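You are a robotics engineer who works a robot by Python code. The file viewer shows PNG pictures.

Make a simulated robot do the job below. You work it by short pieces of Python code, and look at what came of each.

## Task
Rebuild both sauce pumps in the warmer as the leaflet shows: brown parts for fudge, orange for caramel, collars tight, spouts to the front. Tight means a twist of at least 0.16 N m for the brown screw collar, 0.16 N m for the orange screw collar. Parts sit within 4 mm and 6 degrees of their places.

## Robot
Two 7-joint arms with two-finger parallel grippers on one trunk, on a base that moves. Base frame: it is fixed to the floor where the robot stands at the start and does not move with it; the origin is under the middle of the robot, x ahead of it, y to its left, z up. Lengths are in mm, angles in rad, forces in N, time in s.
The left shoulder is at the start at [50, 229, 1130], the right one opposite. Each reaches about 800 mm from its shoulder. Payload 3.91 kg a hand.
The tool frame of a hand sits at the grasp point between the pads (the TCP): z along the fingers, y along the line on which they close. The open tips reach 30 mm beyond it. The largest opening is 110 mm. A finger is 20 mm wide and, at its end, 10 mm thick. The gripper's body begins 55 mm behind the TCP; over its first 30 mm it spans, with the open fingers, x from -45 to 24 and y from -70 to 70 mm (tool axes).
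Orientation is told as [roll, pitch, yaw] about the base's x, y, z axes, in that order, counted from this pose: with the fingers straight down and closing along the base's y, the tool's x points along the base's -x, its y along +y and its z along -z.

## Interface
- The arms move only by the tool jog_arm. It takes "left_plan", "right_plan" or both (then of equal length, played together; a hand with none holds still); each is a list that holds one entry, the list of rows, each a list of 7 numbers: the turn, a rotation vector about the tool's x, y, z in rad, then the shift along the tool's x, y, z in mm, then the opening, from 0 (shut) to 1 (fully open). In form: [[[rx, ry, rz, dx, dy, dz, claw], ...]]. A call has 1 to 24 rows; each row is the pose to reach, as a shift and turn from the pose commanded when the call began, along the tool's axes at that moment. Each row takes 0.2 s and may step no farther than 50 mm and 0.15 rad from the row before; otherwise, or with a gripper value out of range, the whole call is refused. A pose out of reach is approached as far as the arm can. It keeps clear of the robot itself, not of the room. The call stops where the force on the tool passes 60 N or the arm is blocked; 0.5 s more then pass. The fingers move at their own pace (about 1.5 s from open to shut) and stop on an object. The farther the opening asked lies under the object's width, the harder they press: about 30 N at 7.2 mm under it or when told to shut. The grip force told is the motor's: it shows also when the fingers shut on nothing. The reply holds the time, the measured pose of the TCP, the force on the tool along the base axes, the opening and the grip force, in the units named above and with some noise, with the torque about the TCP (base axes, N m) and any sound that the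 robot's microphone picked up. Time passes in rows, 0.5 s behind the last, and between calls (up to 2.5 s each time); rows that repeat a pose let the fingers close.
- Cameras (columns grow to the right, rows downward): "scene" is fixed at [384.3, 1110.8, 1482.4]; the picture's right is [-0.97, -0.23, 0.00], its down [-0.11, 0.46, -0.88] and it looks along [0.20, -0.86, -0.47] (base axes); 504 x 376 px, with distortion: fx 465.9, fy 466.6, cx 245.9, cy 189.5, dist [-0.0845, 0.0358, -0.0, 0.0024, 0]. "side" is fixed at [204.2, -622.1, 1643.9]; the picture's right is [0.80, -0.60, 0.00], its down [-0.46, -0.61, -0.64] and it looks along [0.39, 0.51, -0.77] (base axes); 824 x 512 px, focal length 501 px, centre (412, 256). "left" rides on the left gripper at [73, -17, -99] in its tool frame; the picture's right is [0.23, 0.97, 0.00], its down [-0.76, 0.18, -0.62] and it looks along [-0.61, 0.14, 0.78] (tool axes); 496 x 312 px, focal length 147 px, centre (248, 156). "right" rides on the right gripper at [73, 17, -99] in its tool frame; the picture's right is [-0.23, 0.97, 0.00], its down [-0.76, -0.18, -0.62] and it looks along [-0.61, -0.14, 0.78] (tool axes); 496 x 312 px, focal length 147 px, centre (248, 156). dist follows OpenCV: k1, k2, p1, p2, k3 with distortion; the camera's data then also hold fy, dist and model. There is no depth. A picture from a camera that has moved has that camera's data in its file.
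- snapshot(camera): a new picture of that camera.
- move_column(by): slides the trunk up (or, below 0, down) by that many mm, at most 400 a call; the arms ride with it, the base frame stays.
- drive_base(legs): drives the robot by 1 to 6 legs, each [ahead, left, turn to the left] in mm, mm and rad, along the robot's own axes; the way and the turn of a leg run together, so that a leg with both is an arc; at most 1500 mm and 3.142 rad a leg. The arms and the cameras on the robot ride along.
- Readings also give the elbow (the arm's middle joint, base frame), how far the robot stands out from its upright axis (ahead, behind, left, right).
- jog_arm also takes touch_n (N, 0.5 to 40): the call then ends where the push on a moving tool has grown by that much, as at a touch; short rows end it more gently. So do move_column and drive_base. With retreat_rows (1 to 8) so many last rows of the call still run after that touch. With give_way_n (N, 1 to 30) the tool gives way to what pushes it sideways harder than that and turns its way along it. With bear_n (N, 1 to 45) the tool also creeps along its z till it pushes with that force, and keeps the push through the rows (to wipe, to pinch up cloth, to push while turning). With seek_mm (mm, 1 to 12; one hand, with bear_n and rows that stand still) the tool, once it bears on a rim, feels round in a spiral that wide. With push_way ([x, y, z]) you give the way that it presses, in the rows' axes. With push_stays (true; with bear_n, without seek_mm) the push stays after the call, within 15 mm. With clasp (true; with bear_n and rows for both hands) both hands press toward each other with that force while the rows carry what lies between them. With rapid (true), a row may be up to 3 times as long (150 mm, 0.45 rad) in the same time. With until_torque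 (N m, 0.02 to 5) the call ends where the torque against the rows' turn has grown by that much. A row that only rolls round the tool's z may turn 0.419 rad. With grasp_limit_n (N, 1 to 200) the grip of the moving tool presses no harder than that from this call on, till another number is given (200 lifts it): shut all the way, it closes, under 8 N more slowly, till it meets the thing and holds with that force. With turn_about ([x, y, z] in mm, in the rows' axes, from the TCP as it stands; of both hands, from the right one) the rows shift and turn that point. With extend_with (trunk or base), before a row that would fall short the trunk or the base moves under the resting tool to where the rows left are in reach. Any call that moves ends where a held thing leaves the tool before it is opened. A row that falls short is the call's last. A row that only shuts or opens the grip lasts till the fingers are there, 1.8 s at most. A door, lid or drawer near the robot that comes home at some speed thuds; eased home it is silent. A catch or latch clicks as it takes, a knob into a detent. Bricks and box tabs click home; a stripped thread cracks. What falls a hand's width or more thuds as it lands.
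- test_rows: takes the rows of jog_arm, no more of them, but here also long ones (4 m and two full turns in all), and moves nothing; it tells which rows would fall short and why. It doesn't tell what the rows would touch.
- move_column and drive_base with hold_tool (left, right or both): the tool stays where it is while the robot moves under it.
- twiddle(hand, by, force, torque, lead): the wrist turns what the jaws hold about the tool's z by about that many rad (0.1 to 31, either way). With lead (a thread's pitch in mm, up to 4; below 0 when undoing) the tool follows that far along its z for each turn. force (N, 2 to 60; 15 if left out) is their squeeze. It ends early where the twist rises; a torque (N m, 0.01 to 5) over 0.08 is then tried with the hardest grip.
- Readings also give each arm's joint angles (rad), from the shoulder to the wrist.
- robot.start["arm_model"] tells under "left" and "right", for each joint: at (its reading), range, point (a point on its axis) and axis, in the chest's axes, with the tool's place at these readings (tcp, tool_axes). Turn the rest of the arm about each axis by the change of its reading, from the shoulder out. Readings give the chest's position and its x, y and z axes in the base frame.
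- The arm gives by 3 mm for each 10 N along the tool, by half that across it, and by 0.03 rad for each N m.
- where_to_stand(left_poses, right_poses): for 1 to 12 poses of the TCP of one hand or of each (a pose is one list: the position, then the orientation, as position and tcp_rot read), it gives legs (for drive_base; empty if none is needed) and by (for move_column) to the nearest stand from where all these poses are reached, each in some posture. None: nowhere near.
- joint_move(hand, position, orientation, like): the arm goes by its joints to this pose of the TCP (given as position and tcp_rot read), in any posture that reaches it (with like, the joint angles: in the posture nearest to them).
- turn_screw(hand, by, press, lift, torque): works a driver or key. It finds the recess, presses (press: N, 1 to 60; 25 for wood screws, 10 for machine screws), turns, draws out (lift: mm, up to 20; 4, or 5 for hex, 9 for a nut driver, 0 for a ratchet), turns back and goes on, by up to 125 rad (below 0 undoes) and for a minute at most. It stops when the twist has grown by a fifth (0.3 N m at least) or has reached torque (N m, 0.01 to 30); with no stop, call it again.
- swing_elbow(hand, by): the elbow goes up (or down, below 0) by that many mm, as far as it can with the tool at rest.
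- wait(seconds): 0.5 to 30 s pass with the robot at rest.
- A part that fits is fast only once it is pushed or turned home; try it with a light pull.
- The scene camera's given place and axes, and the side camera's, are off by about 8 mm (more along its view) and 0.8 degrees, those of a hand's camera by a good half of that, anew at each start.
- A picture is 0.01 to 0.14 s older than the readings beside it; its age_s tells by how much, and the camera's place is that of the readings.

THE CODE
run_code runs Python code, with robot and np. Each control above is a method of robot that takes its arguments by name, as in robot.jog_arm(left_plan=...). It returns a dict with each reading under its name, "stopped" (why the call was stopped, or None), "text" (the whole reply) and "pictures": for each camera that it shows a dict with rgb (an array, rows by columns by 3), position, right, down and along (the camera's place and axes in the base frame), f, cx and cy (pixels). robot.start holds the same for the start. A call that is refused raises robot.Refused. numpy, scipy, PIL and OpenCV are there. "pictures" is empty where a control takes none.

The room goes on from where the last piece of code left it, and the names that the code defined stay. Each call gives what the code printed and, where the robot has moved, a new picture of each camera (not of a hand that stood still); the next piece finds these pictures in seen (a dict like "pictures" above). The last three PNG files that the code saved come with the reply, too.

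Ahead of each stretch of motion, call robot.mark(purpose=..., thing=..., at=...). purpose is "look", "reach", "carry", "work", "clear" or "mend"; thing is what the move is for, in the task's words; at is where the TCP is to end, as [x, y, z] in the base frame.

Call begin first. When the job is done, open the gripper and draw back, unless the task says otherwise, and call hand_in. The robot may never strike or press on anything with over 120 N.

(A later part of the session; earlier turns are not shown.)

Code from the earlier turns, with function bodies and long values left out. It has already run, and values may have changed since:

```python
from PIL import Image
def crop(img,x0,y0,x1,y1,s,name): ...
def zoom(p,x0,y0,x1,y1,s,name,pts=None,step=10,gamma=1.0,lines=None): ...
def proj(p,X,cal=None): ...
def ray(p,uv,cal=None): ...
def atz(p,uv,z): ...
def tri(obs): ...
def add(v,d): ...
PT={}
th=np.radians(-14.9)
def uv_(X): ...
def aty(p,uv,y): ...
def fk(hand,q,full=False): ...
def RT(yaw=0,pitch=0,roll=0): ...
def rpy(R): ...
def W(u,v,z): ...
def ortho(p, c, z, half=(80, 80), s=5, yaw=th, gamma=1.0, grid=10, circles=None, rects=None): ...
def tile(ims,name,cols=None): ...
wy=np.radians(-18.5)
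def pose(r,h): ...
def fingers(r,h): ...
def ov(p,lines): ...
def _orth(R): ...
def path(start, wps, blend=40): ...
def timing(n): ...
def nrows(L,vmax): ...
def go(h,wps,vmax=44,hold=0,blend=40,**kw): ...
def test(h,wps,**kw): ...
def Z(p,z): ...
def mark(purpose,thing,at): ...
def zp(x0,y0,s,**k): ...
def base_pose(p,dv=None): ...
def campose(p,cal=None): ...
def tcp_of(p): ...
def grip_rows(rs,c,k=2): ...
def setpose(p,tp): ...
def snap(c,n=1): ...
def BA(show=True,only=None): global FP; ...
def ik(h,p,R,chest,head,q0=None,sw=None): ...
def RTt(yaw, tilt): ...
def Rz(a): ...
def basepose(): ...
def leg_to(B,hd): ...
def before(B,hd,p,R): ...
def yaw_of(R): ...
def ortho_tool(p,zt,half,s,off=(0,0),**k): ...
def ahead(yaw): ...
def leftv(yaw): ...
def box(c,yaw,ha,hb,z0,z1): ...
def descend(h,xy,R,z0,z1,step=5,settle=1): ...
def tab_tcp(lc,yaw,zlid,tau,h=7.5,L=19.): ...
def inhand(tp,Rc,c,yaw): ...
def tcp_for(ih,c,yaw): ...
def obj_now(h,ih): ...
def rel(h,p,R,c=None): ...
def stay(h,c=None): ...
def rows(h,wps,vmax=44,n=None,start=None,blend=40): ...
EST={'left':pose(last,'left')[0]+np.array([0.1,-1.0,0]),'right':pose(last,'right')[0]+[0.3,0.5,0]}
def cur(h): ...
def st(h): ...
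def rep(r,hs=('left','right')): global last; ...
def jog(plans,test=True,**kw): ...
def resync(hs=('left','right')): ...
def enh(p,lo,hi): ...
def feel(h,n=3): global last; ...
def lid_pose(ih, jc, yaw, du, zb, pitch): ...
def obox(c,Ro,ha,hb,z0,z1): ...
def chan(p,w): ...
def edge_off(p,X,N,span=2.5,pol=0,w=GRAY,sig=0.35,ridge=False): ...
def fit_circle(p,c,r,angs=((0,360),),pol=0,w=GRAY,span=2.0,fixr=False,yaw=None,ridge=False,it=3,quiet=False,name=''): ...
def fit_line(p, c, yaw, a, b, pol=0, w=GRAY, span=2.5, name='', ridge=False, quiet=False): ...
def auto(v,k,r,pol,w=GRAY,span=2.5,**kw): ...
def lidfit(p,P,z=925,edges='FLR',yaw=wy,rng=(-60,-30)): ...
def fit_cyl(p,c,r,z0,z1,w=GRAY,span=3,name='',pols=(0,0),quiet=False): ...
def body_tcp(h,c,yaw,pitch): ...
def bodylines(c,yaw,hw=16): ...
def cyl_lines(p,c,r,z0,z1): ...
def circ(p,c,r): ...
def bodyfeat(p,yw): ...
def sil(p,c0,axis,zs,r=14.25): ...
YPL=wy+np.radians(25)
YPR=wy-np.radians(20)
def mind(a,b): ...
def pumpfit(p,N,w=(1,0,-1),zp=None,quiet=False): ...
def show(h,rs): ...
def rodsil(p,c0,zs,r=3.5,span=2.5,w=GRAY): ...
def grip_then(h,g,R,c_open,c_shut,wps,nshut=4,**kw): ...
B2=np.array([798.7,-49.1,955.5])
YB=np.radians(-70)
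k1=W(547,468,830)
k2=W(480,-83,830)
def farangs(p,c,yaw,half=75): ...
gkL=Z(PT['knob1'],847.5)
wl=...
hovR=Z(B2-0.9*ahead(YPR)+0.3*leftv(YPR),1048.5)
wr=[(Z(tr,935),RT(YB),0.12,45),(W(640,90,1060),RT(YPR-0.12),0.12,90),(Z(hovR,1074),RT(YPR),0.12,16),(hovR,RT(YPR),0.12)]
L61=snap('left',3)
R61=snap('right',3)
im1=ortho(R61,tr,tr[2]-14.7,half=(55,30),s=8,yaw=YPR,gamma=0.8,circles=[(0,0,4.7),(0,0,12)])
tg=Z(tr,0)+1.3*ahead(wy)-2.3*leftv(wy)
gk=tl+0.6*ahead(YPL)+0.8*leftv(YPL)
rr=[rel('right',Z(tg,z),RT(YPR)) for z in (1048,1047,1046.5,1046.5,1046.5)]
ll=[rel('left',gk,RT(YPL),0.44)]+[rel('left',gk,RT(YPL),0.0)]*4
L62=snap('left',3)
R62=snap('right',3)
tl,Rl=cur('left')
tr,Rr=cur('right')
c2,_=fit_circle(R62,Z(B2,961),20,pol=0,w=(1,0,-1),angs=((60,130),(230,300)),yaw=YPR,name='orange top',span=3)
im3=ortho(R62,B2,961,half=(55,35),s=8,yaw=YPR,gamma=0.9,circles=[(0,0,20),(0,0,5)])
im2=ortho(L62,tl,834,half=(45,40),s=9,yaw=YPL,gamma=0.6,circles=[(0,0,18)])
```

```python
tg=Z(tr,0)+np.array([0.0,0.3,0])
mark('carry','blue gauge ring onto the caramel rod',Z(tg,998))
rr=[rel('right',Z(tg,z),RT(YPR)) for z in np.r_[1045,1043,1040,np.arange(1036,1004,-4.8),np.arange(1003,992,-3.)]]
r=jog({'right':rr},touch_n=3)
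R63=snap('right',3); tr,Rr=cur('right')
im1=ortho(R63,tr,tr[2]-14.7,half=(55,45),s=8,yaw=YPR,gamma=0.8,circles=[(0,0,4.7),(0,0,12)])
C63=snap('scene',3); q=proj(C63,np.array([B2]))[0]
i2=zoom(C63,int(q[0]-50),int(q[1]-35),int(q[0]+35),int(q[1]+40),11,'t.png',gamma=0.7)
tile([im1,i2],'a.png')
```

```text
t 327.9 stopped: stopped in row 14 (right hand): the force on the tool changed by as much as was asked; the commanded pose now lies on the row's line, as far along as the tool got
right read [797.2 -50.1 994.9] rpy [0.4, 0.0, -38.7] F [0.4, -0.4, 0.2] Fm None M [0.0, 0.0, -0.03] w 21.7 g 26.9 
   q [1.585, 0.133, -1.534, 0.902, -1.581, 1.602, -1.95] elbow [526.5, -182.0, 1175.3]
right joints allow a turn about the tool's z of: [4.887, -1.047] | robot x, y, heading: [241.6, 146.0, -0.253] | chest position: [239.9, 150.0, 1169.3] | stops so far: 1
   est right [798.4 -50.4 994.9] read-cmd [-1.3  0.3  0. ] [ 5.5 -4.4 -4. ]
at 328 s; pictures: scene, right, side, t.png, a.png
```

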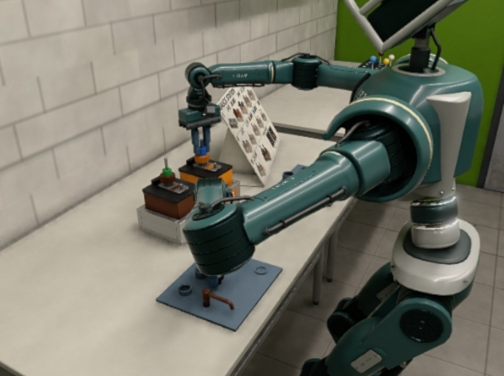

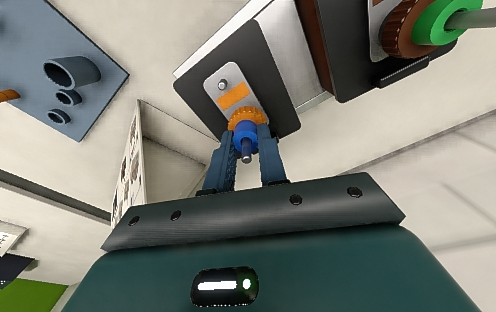

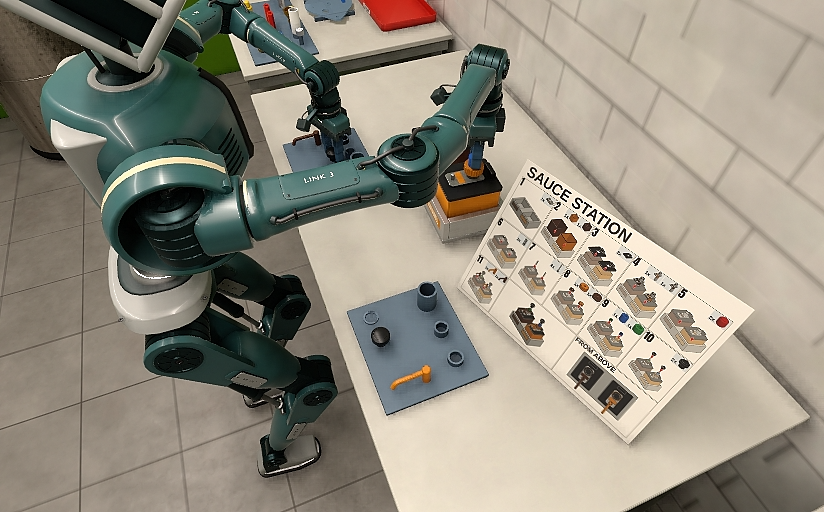

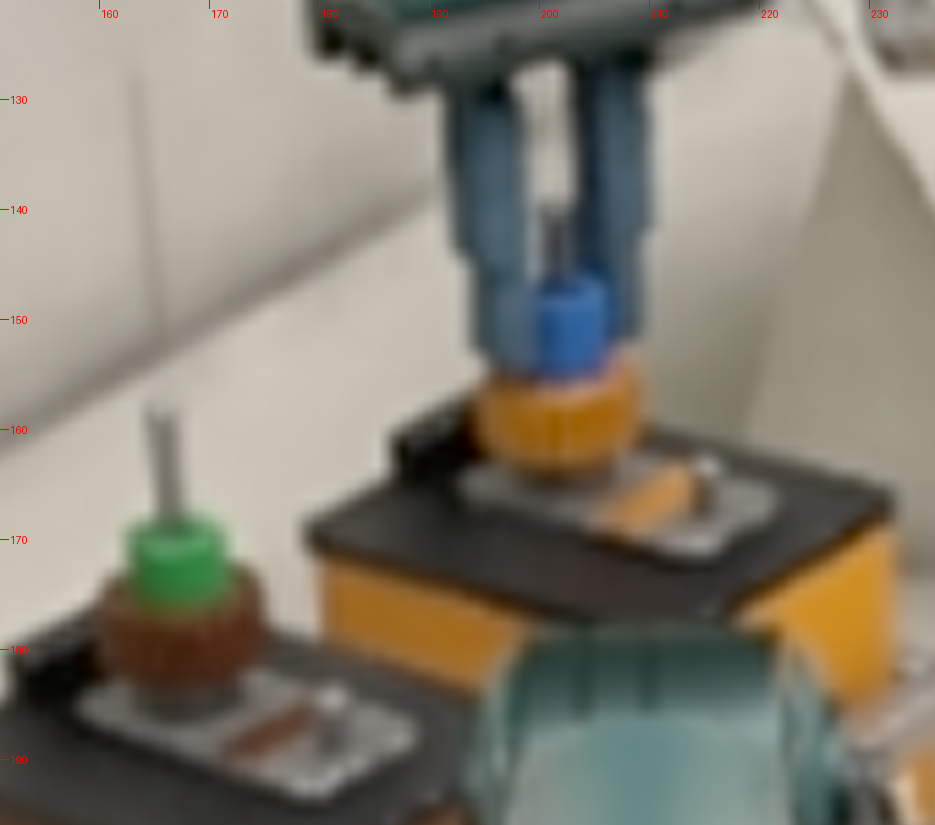

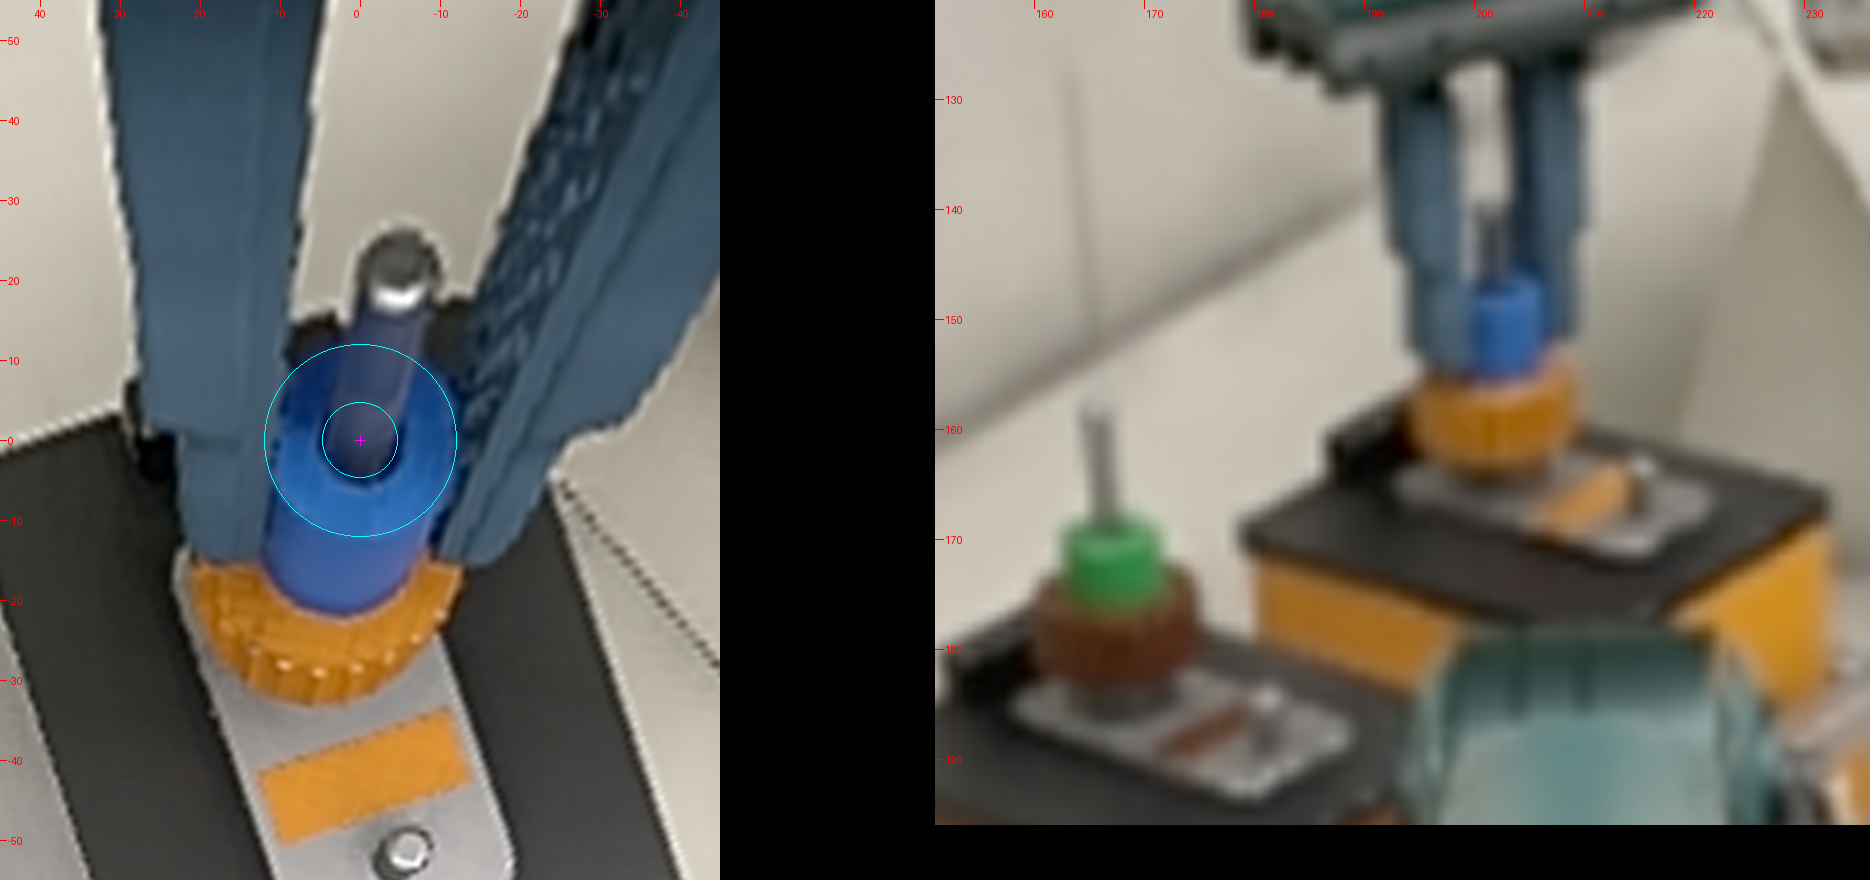

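```python
tl,Rl=cur('left'); tr,Rr=cur('right')
gkR=Z(PT['knob2'],847.5)
wr=[(Z(tr,1062),RT(YPR),0.38,18),(W(635,75,1005),RT(YPR),0.44,90),(Z(gkR,905),RT(YPR),0.44,25),(gkR,RT(YPR),0.44)]
B1=np.array([843.6,94.2,955.5])
hovL=Z(B1+0.5*ahead(YPL)-0.3*leftv(YPL),1051.5)
wl=[(Z(tl,940),RT(YPL),0.0,45),(Z(tl+0.6*(B1-tl),1066),RT(YPL),0.0,70),(Z(hovL,1078),RT(YPL),0.0,16),(hovL,RT(YPL),0.0)]
rr=[stay('right',0.30)]+rows('right',wr,n=16)
ll=[stay('left')]+rows('left',wl,n=16)
print(len(ll),len(rr)); print(mind(ll,rr)); show('left',ll); show('right',rr)
assert mind(ll,rr).min()>260
mark('carry','knob to the fudge pump (right hand lets go and reaches for the second knob)',hovL)
r=jog({'left':ll+[ll[-1]],'right':rr+[rr[-1]]})
L64=snap('left',3); R64=snap('right',3)
tl,Rl=cur('left'); tr,Rr=cur('right')
def knobcheck(p,h,B,yaw,zr,wc,wr_):
    t,_=cur(h)
    c1,_=fit_circle(p,Z(B,961),20.4,pol=0,w=(1,0,-1),angs=((70,130),(230,290)),yaw=yaw,name='collar top',span=3)
    c2,_=fit_circle(p,Z(c1,zr),12,pol=-1,w=wr_,angs=((70,110),(250,290)),yaw=yaw,name='ring sides',span=2,fixr=True)
    c3,_=fit_circle(p,Z(c1,961),12,pol=-1,w=wr_,angs=((120,240),),yaw=yaw,name='ring foot',span=2,fixr=True)
    k,_=fit_circle(p,Z(t,t[2]-13.3),18,pol=1,w=(0,0,1),angs=((-55,55),),yaw=yaw,name='knob rim',span=3,fixr=True)
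    k2,_=fit_circle(p,Z(t,t[2]-23.3),18,pol=0,angs=((130,230),),yaw=yaw,name='knob head foot',span=3,fixr=True)
    return c1,c3,k,k2
o=knobcheck(L64,'left',B1,YPL,976,None,(-1,1,0))
ck2,_=fit_circle(R64,Z(tr,834),18,pol=1,w=(0,0,1),angs=((-70,70),),yaw=YPR,name='knob2 rim',span=4,fixr=True)
im1=ortho(L64,tl,tl[2]-13.3,half=(55,30),s=8,yaw=YPL,gamma=0.6,circles=[(0,0,18)])
im3=ortho(L64,B1,961,half=(55,35),s=8,yaw=YPL,gamma=0.7,circles=[(0,0,20),(0,0,12)])
im2=ortho(R64,tr,834,half=(45,35),s=8,yaw=YPR,gamma=0.6,circles=[(0,0,18)])
tile([im1,im3,im2],'a.png')
```

```text
17 17
[391. 391. 391. 390. 380. 364. 353. 351. 359. 375. 397. 424. 455. 489. 500. 500. 500.]
left
[[ 551  551  551  551  558  575  597  619  641  663  687  712  739  766  788  792  792]
 [ 470  470  470  470  466  454  440  425  410  395  378  361  343  325  310  308  308]
 [ 847  855  873  903  935  960  980  999 1018 1037 1053 1064 1071 1075 1073 1058 1052]]
right
[[ 784  784  784  776  742  709  676  645  616  589  563  538  513  488  481  481  481]
 [ 157  157  157  152  134  115   96   75   52   27    1  -25  -52  -77  -84  -84  -84]
 [ 995 1004 1027 1058 1046 1033 1020 1006  991  975  959  942  926  907  876  855  848]]
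t 332.1 stopped: None
left read [ 846.4   94.9 1052.6] rpy [-0.3, -0.2, 6.6] F [-0.5, 0.5, -0.1] Fm None M [-0.01, 0.01, 0.01] w 34.5 g 30.1 
   q [1.653, 0.199, -1.456, 0.88, -1.592, 1.717, -2.089] elbow [651.3, 323.0, 1195.7]
right read [ 441.  -206.6  846.9] rpy [0.3, 0.2, -38.6] F [1.1, 0.1, 1.4] Fm None M [0.01, -0.01, -0.01] w 47.9 g 0.1 
   q [1.18, 1.374, -1.703, 2.332, -1.993, 1.253, -1.691] elbow [227.7, -392.1, 1137.2]
left joints allow a turn about the tool's z of: [0.873, -5.061] | right joints allow a turn about the tool's z of: [4.712, -1.222] | robot x, y, heading: [241.6, 146.0, -0.253] | chest position: [239.6, 151.4, 1170.1] | stops so far: 1
   est left [ 844.5   94.1 1051.7] read-cmd [2.3 0.9 1.1] [-5.6 -3.7  1.5]
   est right [ 442.9 -205.4  847.4] read-cmd [-2.2 -1.4 -0.6] [ 6.6 -1.4 -1.1]
collar top centre [843.13, 94.64, 961.0] shift(u,v) [-0.42, 0.49] r 20.37 mad 0.11 n 30 / 30
ring sides centre [842.25, 94.23, 976.0] shift(u,v) [-0.92, -0.31] r 12 mad 0.1 n 20 / 20
ring foot centre [843.52, 94.76, 961.0] shift(u,v) [0.4, 0.08] r 12 mad 0.1 n 30 / 30
knob rim centre [844.07, 94.87, 1038.37] shift(u,v) [-0.31, 0.81] r 18 mad 0.1 n 28 / 28
knob head foot centre [843.66, 95.31, 1028.37] shift(u,v) [-0.67, 1.29] r 18 mad 0.34 n 25 / 25
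knob2 rim centre [445.11, -205.47, 834.0] shift(u,v) [1.79, 1.35] r 18 mad 0.1 n 35 / 35
at 332 s; pictures: scene, right, left, side, a.png
```

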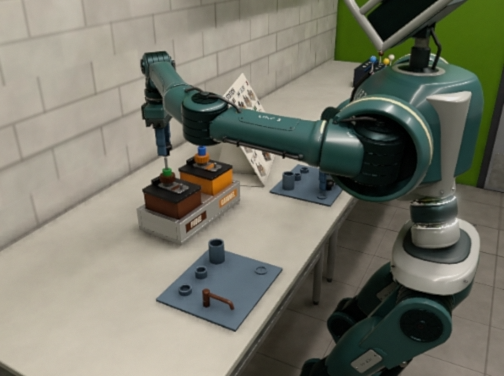

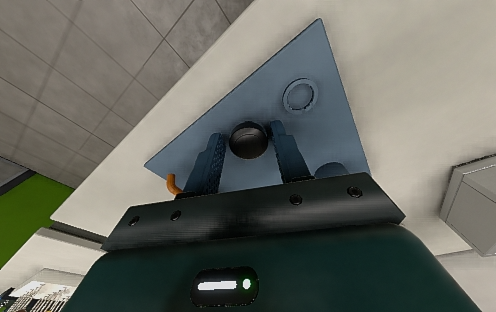

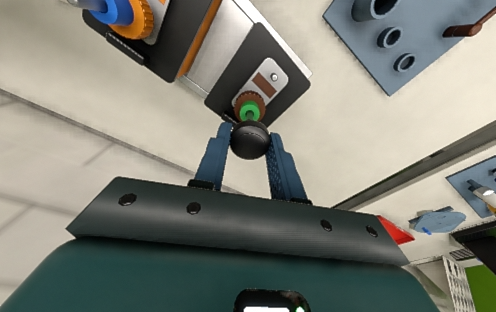

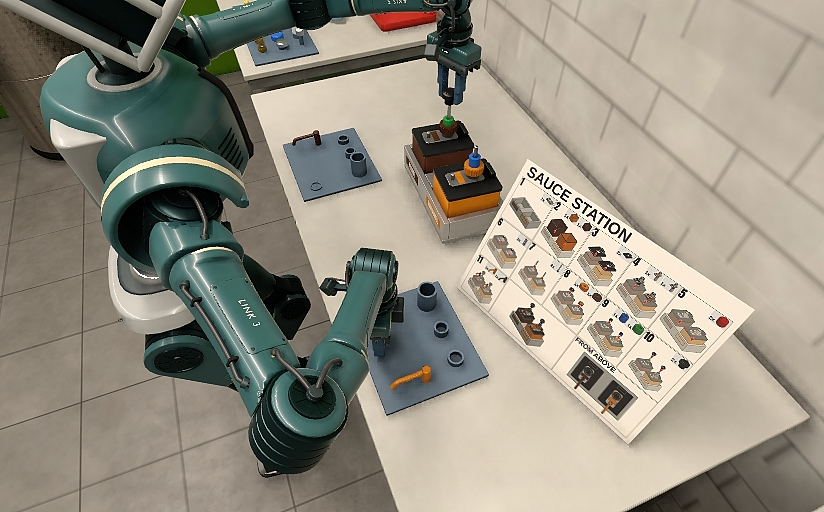

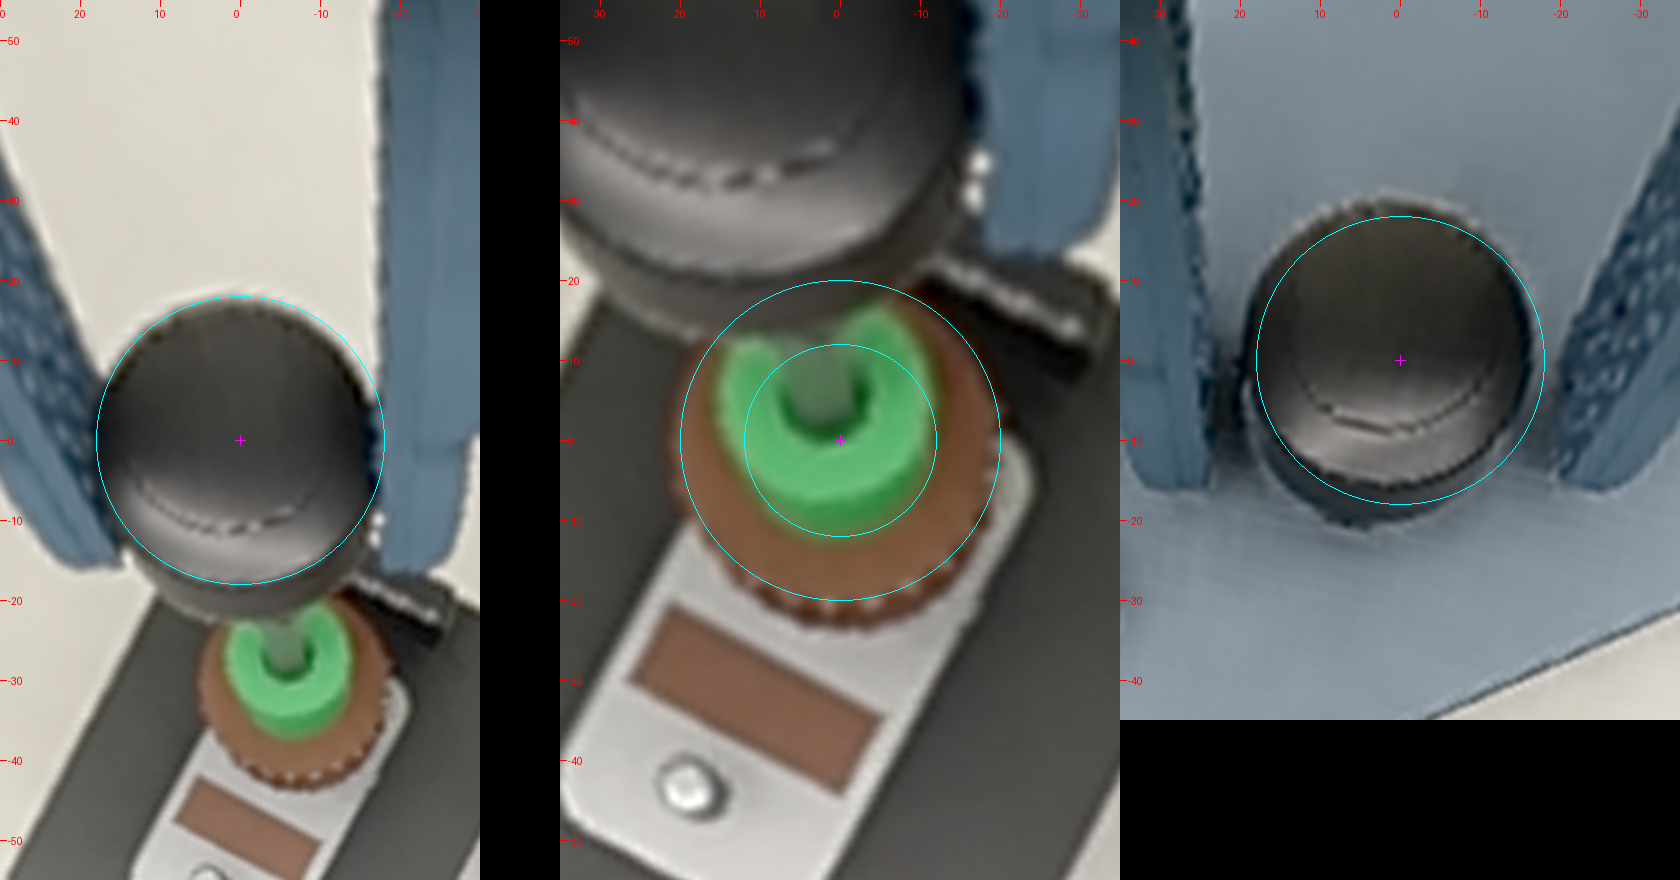

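```python
tg=Z(tl,0)-1.5*ahead(YPL)-0.3*leftv(YPL)
gk=tr+1.5*ahead(YPR)+1.1*leftv(YPR)
mark('carry','knob over the fudge rod (right hand grips the second knob)',Z(tg,1048.5))
ll=[rel('left',Z(tg,z),RT(YPL)) for z in (1050.5,1049.5,1048.5,1048.5,1048.5)]
rr=[rel('right',gk,RT(YPR),0.44)]+[rel('right',gk,RT(YPR),0.0)]*4
r=jog({'left':ll,'right':rr})
L65=snap('left',3); R65=snap('right',3); S65=snap('side',3); C65=snap('scene',3)
tl,Rl=cur('left'); tr,Rr=cur('right')
o=knobcheck(L65,'left',B1,YPL,976,None,(-1,1,0))
fit_circle(L65,Z(o[0],976),5,pol=1,w=(0,1,0),angs=((100,260),),yaw=YPL,name='green hole',span=2.5,fixr=True)
ck2,_=fit_circle(R65,Z(tr,834),18,pol=1,w=(0,0,1),angs=((-55,55),),yaw=YPR,name='knob2 rim',span=4,fixr=True)
q=proj(S65,np.array([Z(B1,1005)]))[0]
i1=zoom(S65,int(q[0]-22),int(q[1]-25),int(q[0]+22),int(q[1]+30),15,'t.png',gamma=0.6)
q=proj(C65,np.array([Z(B1,1005)]))[0]
i2=zoom(C65,int(q[0]-18),int(q[1]-22),int(q[0]+18),int(q[1]+24),18,'t.png',gamma=0.6)
tile([i1,i2],'a.png')
```

```text
t 333.1 stopped: None
left read [ 844.2   94.2 1050.5] rpy [-0.3, -0.2, 6.6] F [0.2, 0.1, -0.6] Fm [0.22, -0.2, -0.28] M [0.04, -0.02, 0.01] w 34.5 g 30.2 
   q [1.648, 0.202, -1.456, 0.894, -1.593, 1.714, -2.08] elbow [654.8, 325.5, 1197.5]
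right read [ 444.5 -204.9  847.9] rpy [-0.1, -0.2, -38.4] F [0.2, 0.1, -0.4] Fm [0.35, 0.23, 0.24] M [0.01, -0.06, 0.02] w 34.6 g 29.8 
   q [1.178, 1.358, -1.702, 2.33, -2.004, 1.265, -1.677] elbow [230.3, -392.9, 1133.4]
left joints allow a turn about the tool's z of: [0.873, -5.061] | right joints allow a turn about the tool's z of: [4.712, -1.222] | robot x, y, heading: [241.6, 146.0, -0.253] | chest position: [239.6, 151.3, 1170.1] | stops so far: 1
   est left [ 843.    93.6 1048.5] read-cmd [1.2 0.6 2. ] [-5.6 -3.7  1.5]
   est right [ 444.7 -205.5  847.4] read-cmd [-0.2  0.6  0.5] [-3.3 -2.5  1.9]
collar top centre [843.36, 94.58, 961.0] shift(u,v) [-0.19, 0.41] r 20.32 mad 0.11 n 28 / 30
ring sides centre [842.14, 94.16, 976.0] shift(u,v) [-1.26, -0.29] r 12 mad 0.1 n 20 / 20
ring foot centre [843.55, 94.55, 961.0] shift(u,v) [0.18, -0.05] r 12 mad 0.1 n 30 / 30
knob rim centre [842.61, 94.42, 1035.2] shift(u,v) [-0.31, 0.82] r 18 mad 0.1 n 28 / 28
knob head foot centre [842.23, 95.06, 1025.2] shift(u,v) [-0.62, 1.51] r 18 mad 0.28 n 23 / 25
green hole centre [842.47, 94.41, 976.0] shift(u,v) [-0.91, -0.07] r 5 mad 0.1 n 40 / 40
knob2 rim centre [444.53, -206.1, 834.0] shift(u,v) [0.23, -0.6] r 18 mad 0.11 n 28 / 28
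at 333 s; pictures: scene, right, side, t.png, a.png
```

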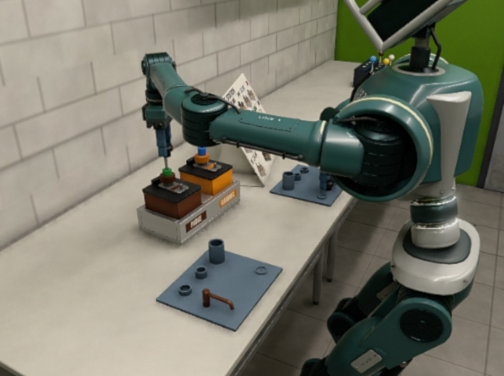

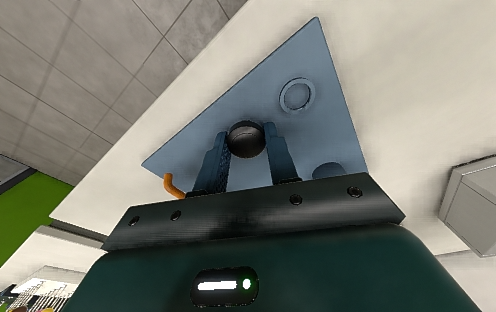

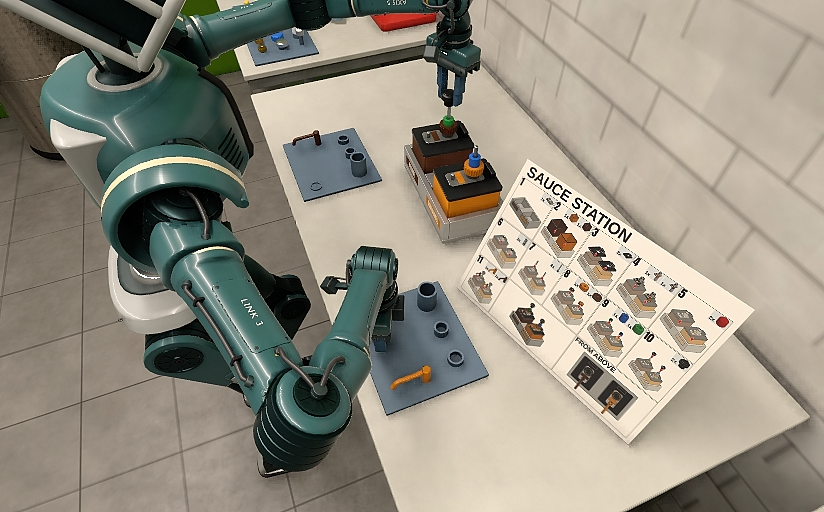

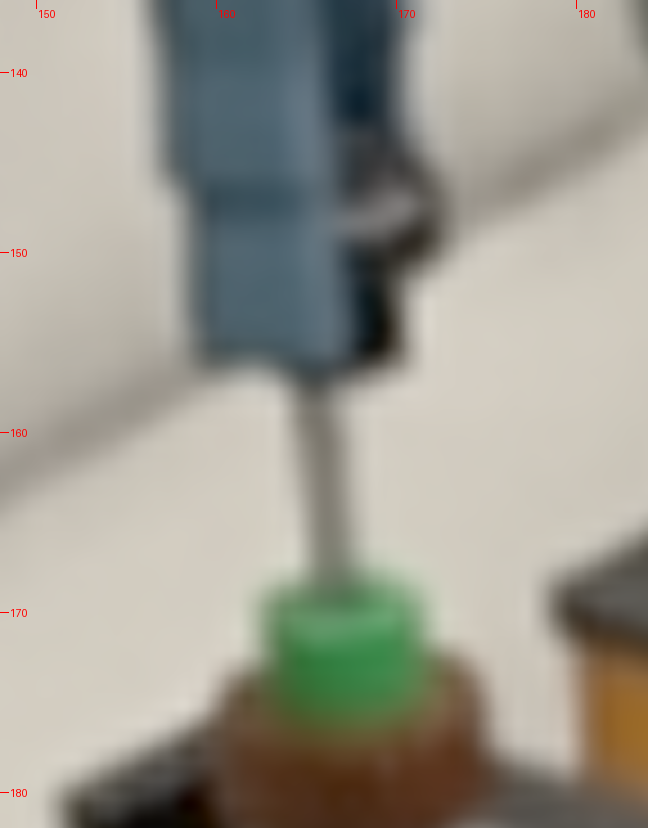

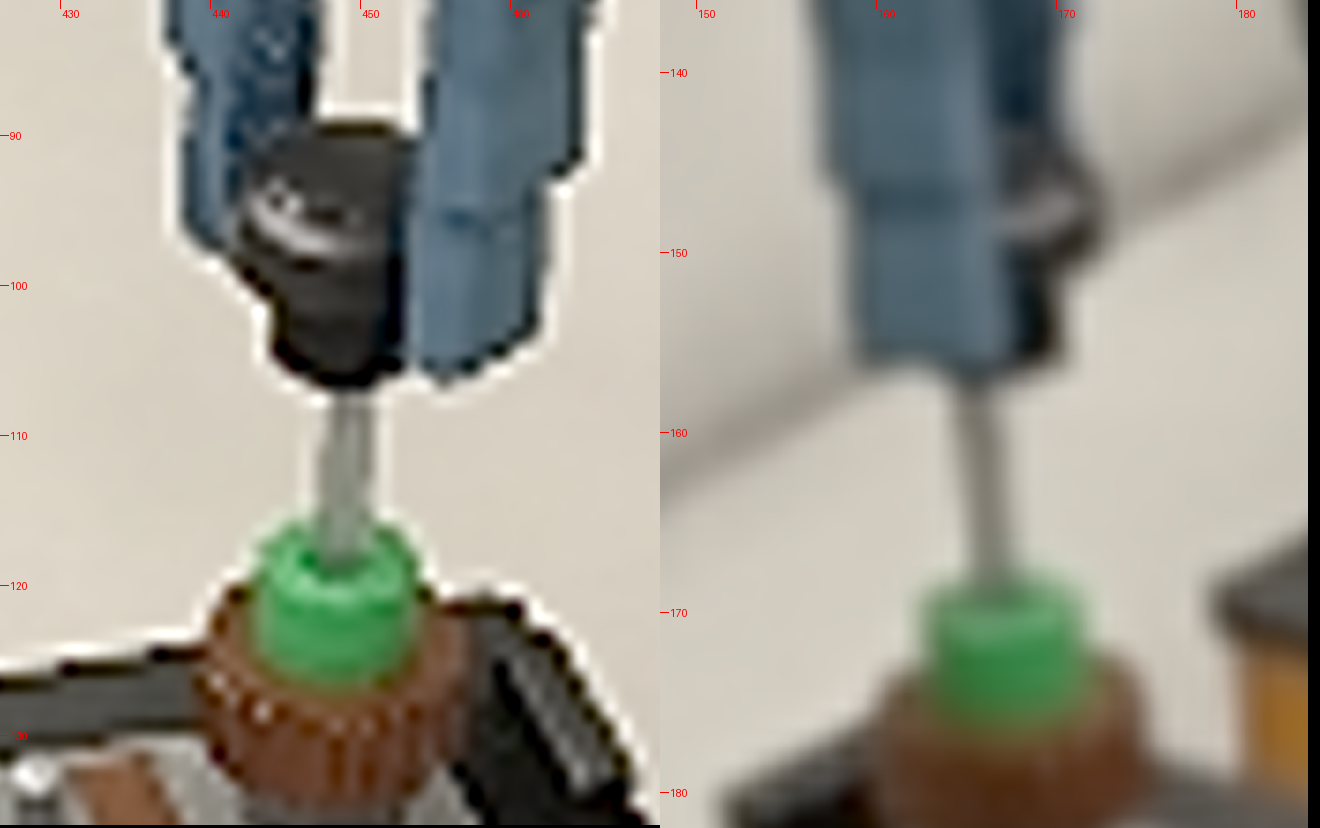

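```python
tg=Z(tl,0)+0.2*ahead(YPL)
mark('work','knob: set it on the fudge rod',Z(tg,1032))
ll=[rel('left',Z(tg,z),RT(YPL)) for z in np.arange(1046.5,1023,-2.5)]
r=jog({'left':ll},touch_n=5)
print([l for l in r['text'].split('\n') if 'sound' in l or 'heard' in l or 'click' in l])
S66=snap('side',3); C66=snap('scene',3); L66=snap('left',3)
q=proj(S66,np.array([Z(B1,1005)]))[0]
i1=zoom(S66,int(q[0]-22),int(q[1]-25),int(q[0]+22),int(q[1]+30),15,'t.png',gamma=0.6)
q=proj(C66,np.array([Z(B1,1005)]))[0]
i2=zoom(C66,int(q[0]-18),int(q[1]-22),int(q[0]+18),int(q[1]+24),18,'t.png',gamma=0.6)
tile([i1,i2],'a.png')
```

```text
t 334.6 stopped: stopped in row 5 (left hand): the force on the tool changed by as much as was asked; the commanded pose now lies on the row's line, as far along as the tool got
left read [ 843.7   93.8 1045.4] rpy [-0.3, -0.2, 6.6] F [-0.8, 0.2, 0.6] Fm None M [-0.03, 0.02, 0.0] w 34.5 g 30.1 
   q [1.641, 0.206, -1.459, 0.899, -1.595, 1.707, -2.079] elbow [650.9, 328.3, 1192.4]
left joints allow a turn about the tool's z of: [0.873, -5.061] | robot x, y, heading: [241.6, 146.0, -0.253] | chest position: [239.6, 151.3, 1170.0] | stops so far: 1
   est left [ 843.3   93.7 1045.4] read-cmd [0.5 0.1 0. ] [-5.6 -3.7  1.5]
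[]
at 335 s; pictures: scene, left, side, t.png, a.png
```

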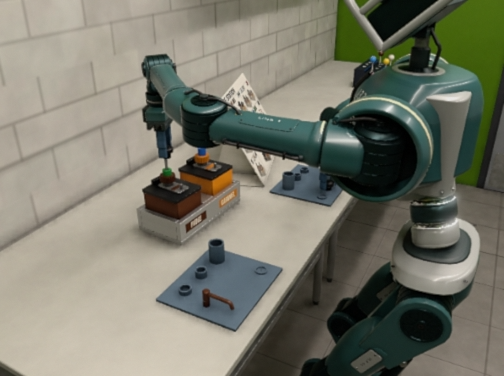

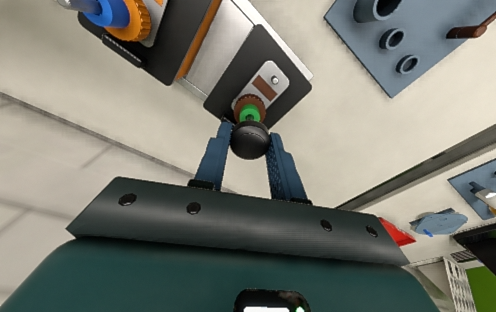

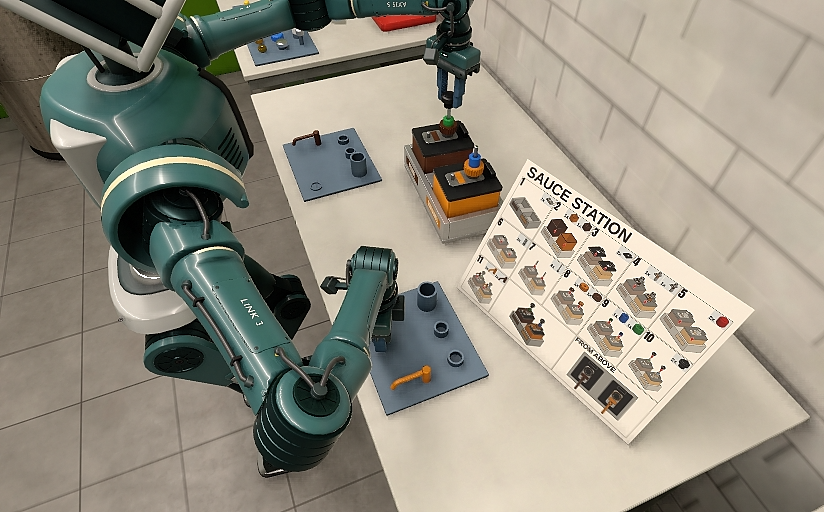

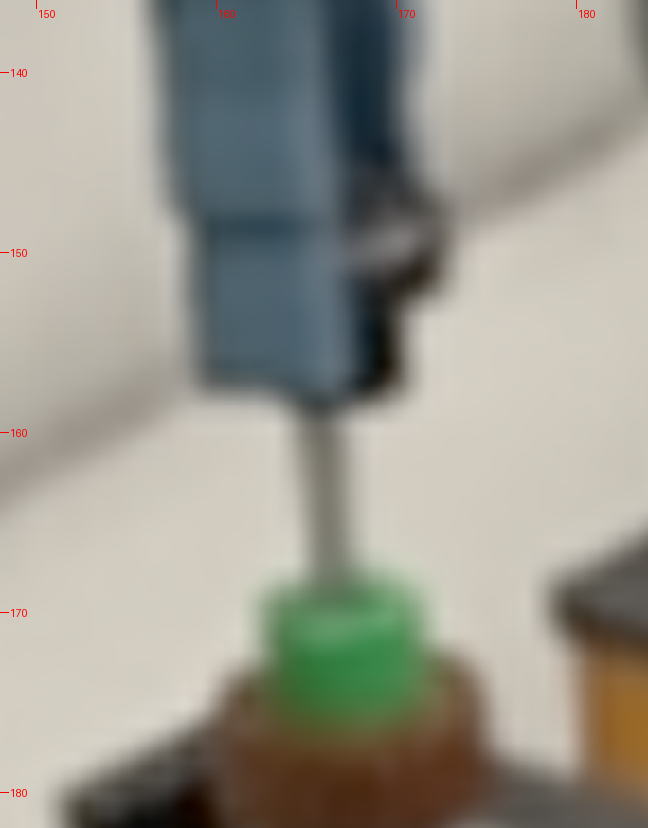

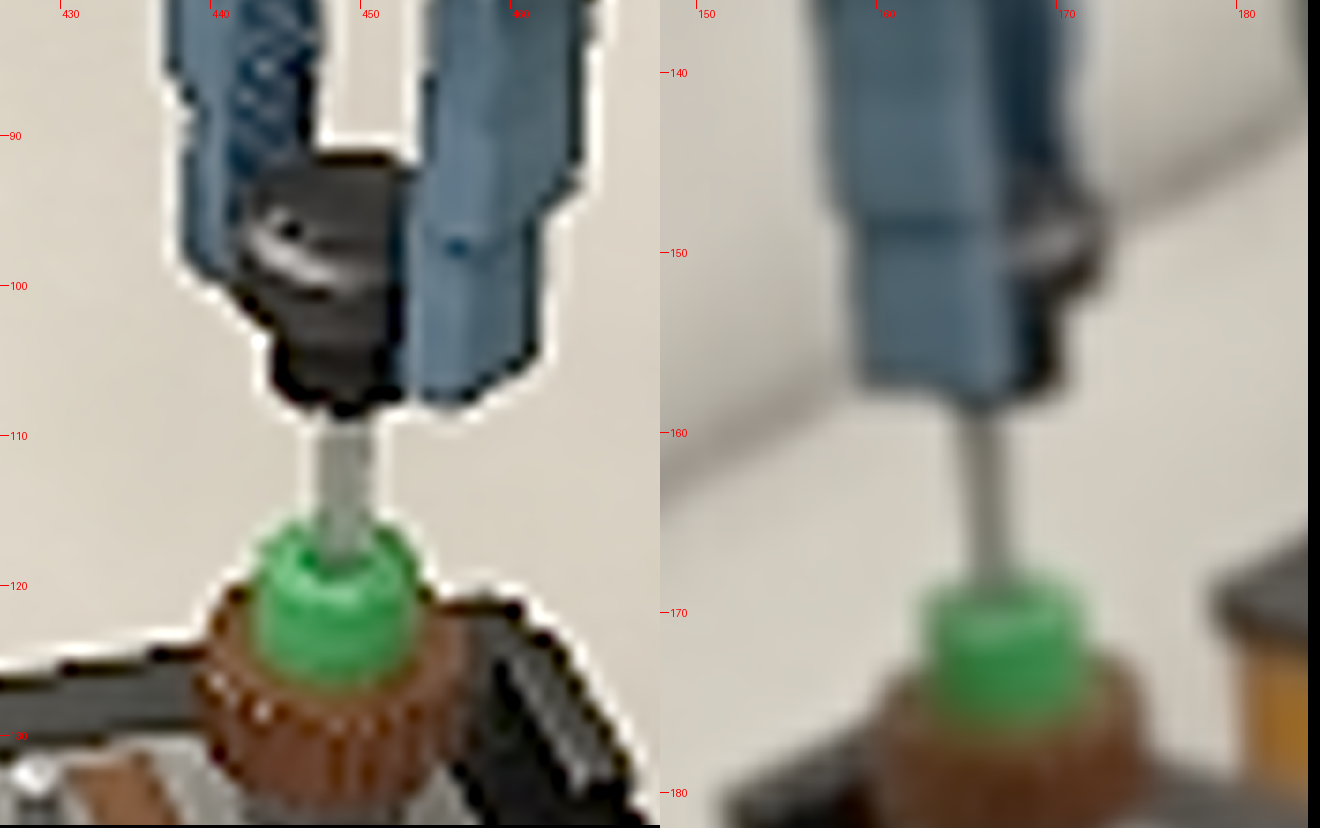

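```python
tl,Rl=cur('left')
o=knobcheck(L66,'left',B1,YPL,976,None,(-1,1,0))
fit_circle(L66,Z(o[0],976),5,pol=1,w=(0,1,0),angs=((100,260),),yaw=YPL,name='green hole',span=2.5,fixr=True)
print(r['text'])
# rod position from the right camera's earlier side views
for p in (R61,R62):
    c1,_=fit_circle(p,Z(B1,961),20.2,pol=0,w=(1,0,-1),angs=((-60,20),(110,150)),yaw=wy,name='brown top',fixr=True,span=3)
    rodsil(p,c1,[990,995,1000])
for p in (S66,S65,C66,C65):
    n,o_=rodsil(p,o[0],[986,992],span=4)
    v=np.array(o[0])-np.array(p['position']); 
    for nm,z,rad,s_ in (('stem',tl[2]-36,10.5,1),('head',tl[2]-17,18,1)):
        s_=1 if p in (S66,S65) else -1
        break
```

```text
collar top centre [843.57, 94.95, 961.0] shift(u,v) [0.05, 0.75] r 20.36 mad 0.18 n 30 / 30
ring sides centre [842.43, 94.47, 976.0] shift(u,v) [-1.18, -0.35] r 12 mad 0.19 n 19 / 20
ring foot centre [844.33, 94.88, 961.0] shift(u,v) [0.75, -0.16] r 12 mad 0.09 n 30 / 30
knob rim centre [842.88, 94.44, 1032.1] shift(u,v) [-0.29, 0.81] r 18 mad 0.1 n 28 / 28
knob head foot centre [842.52, 95.08, 1022.1] shift(u,v) [-0.58, 1.49] r 18 mad 0.3 n 25 / 25
green hole centre [843.43, 94.88, 976.0] shift(u,v) [-0.15, -0.05] r 5 mad 0.08 n 40 / 40
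time: 334.6
left_position: [843.7, 93.8, 1045.4]
left_tcp_rot: [-0.006, -0.003, 0.115]
left_wrist_force: [-0.8, 0.2, 0.6]
left_moment: [-0.03, 0.02, 0.0]
left_gripper_width: 34.5
left_gripper_force: 30.1
left_joint angles: [1.641, 0.206, -1.459, 0.899, -1.595, 1.707, -2.079]
left_elbow: [650.9, 328.3, 1192.4]
right_position: [444.5, -205.0, 847.9]
right_tcp_rot: [-0.001, -0.004, -0.67]
right_wrist_force: [-0.5, 0.0, 1.4]
right_moment: [0.03, 0.03, 0.01]
right_gripper_width: 34.6
right_gripper_force: 30.1
right_joint angles: [1.18, 1.358, -1.702, 2.328, -2.002, 1.265, -1.677]
right_elbow: [230.3, -392.9, 1133.4]
left joints allow a turn about the tool's z of: [0.873, -5.061]
trunk travel left (down, up): [-390.0, 113.0]
robot x, y, heading: [241.6, 146.0, -0.253]
stands out: [646.0, 295.0, 339.0, 590.0]
chest position: [239.6, 151.3, 1170.0]
chest axes: [[0.9682, -0.2503, 0.0001], [0.2503, 0.9682, 0.0], [-0.0001, 0.0, 1.0]]
stops so far: 1
stopped in row 5 (left hand): the force on the tool changed by as much as was asked; the commanded pose now lies on the row's line, as far along as the tool got
brown top centre [844.07, 90.97, 961.0] shift(u,v) [1.47, -2.91] r 20.2 mad 0.09 n 29 / 30
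n (Uw,Tw) [-0.9  0.5]
[[ 990.   995.  1000. ]
 [   0.2    0.3    0.2]
 [   8.1    8.1    7.6]]
brown top centre [843.35, 90.65, 961.0] shift(u,v) [0.89, -3.44] r 20.2 mad 0.11 n 23 / 30
n (Uw,Tw) [-0.9  0.5]
[[ 990.   995.  1000. ]
 [   0.2    0.2    0.2]
 [   8.1    7.9    7.8]]
n (Uw,Tw) [-0.9  0.4]
[[986.  992. ]
 [ -1.9  -1.7]
 [  8.4   8.6]]
n (Uw,Tw) [-0.9  0.4]
[[986.  992. ]
 [ -1.9  -1.8]
 [  8.4   8.7]]
Traceback (most recent call last):
  File "code121", line 13, in <module>
    s_=1 if p in (S66,S65) else -1
            ^^^^^^^^^^^^^^
ValueError: The truth value of an array with more than one element is ambiguous. Use a.any() or a.all()
at 335 s; pictures: none, as the robot has not moved
```

```python
mark('work','knob: press it onto the fudge rod',Z(tl,1032))
r=jog({'left':[stay('left')]*3},bear_n=20,seek_mm=2.5)
print([l for l in r['text'].split('\n') if 'sound' in l or 'heard' in l or 'click' in l])
S67=snap('side',3); C67=snap('scene',3); L67=snap('left',3)
def knobviews(S,C,B,name='a.png'):
    q=proj(S,np.array([Z(B,1000)]))[0]
    i1=zoom(S,int(q[0]-22),int(q[1]-25),int(q[0]+22),int(q[1]+30),15,'t.png',gamma=0.6)
    q=proj(C,np.array([Z(B,1000)]))[0]
    i2=zoom(C,int(q[0]-18),int(q[1]-22),int(q[0]+18),int(q[1]+24),18,'t.png',gamma=0.6)
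    tile([i1,i2],name)
knobviews(S67,C67,B1)
import os; os.remove('t.png')
```

```text
t 351.6 stopped: None
left read [ 843.6   93.5 1044.9] rpy [-0.6, -0.2, 5.8] F [-0.5, 0.8, 7.2] Fm [0.2, 0.22, 7.69] M [0.01, 0.0, -0.02] w 34.5 g 30.0 
   q [1.641, 0.202, -1.461, 0.892, -1.593, 1.7, -2.094] elbow [651.6, 323.1, 1191.8]
left joints allow a turn about the tool's z of: [0.873, -5.061] | the left tool went since the first touch: [1.5, 0.2, -0.1] | robot x, y, heading: [241.6, 146.0, -0.253] | chest position: [238.1, 150.0, 1169.1] | stops so far: 1
   est left [ 843.6   93.5 1044.9] read-cmd [ 0.3 -0.2  0. ] [ -8.9  -4.7 -12.6]
[]
at 352 s; pictures: scene, side, a.png
```

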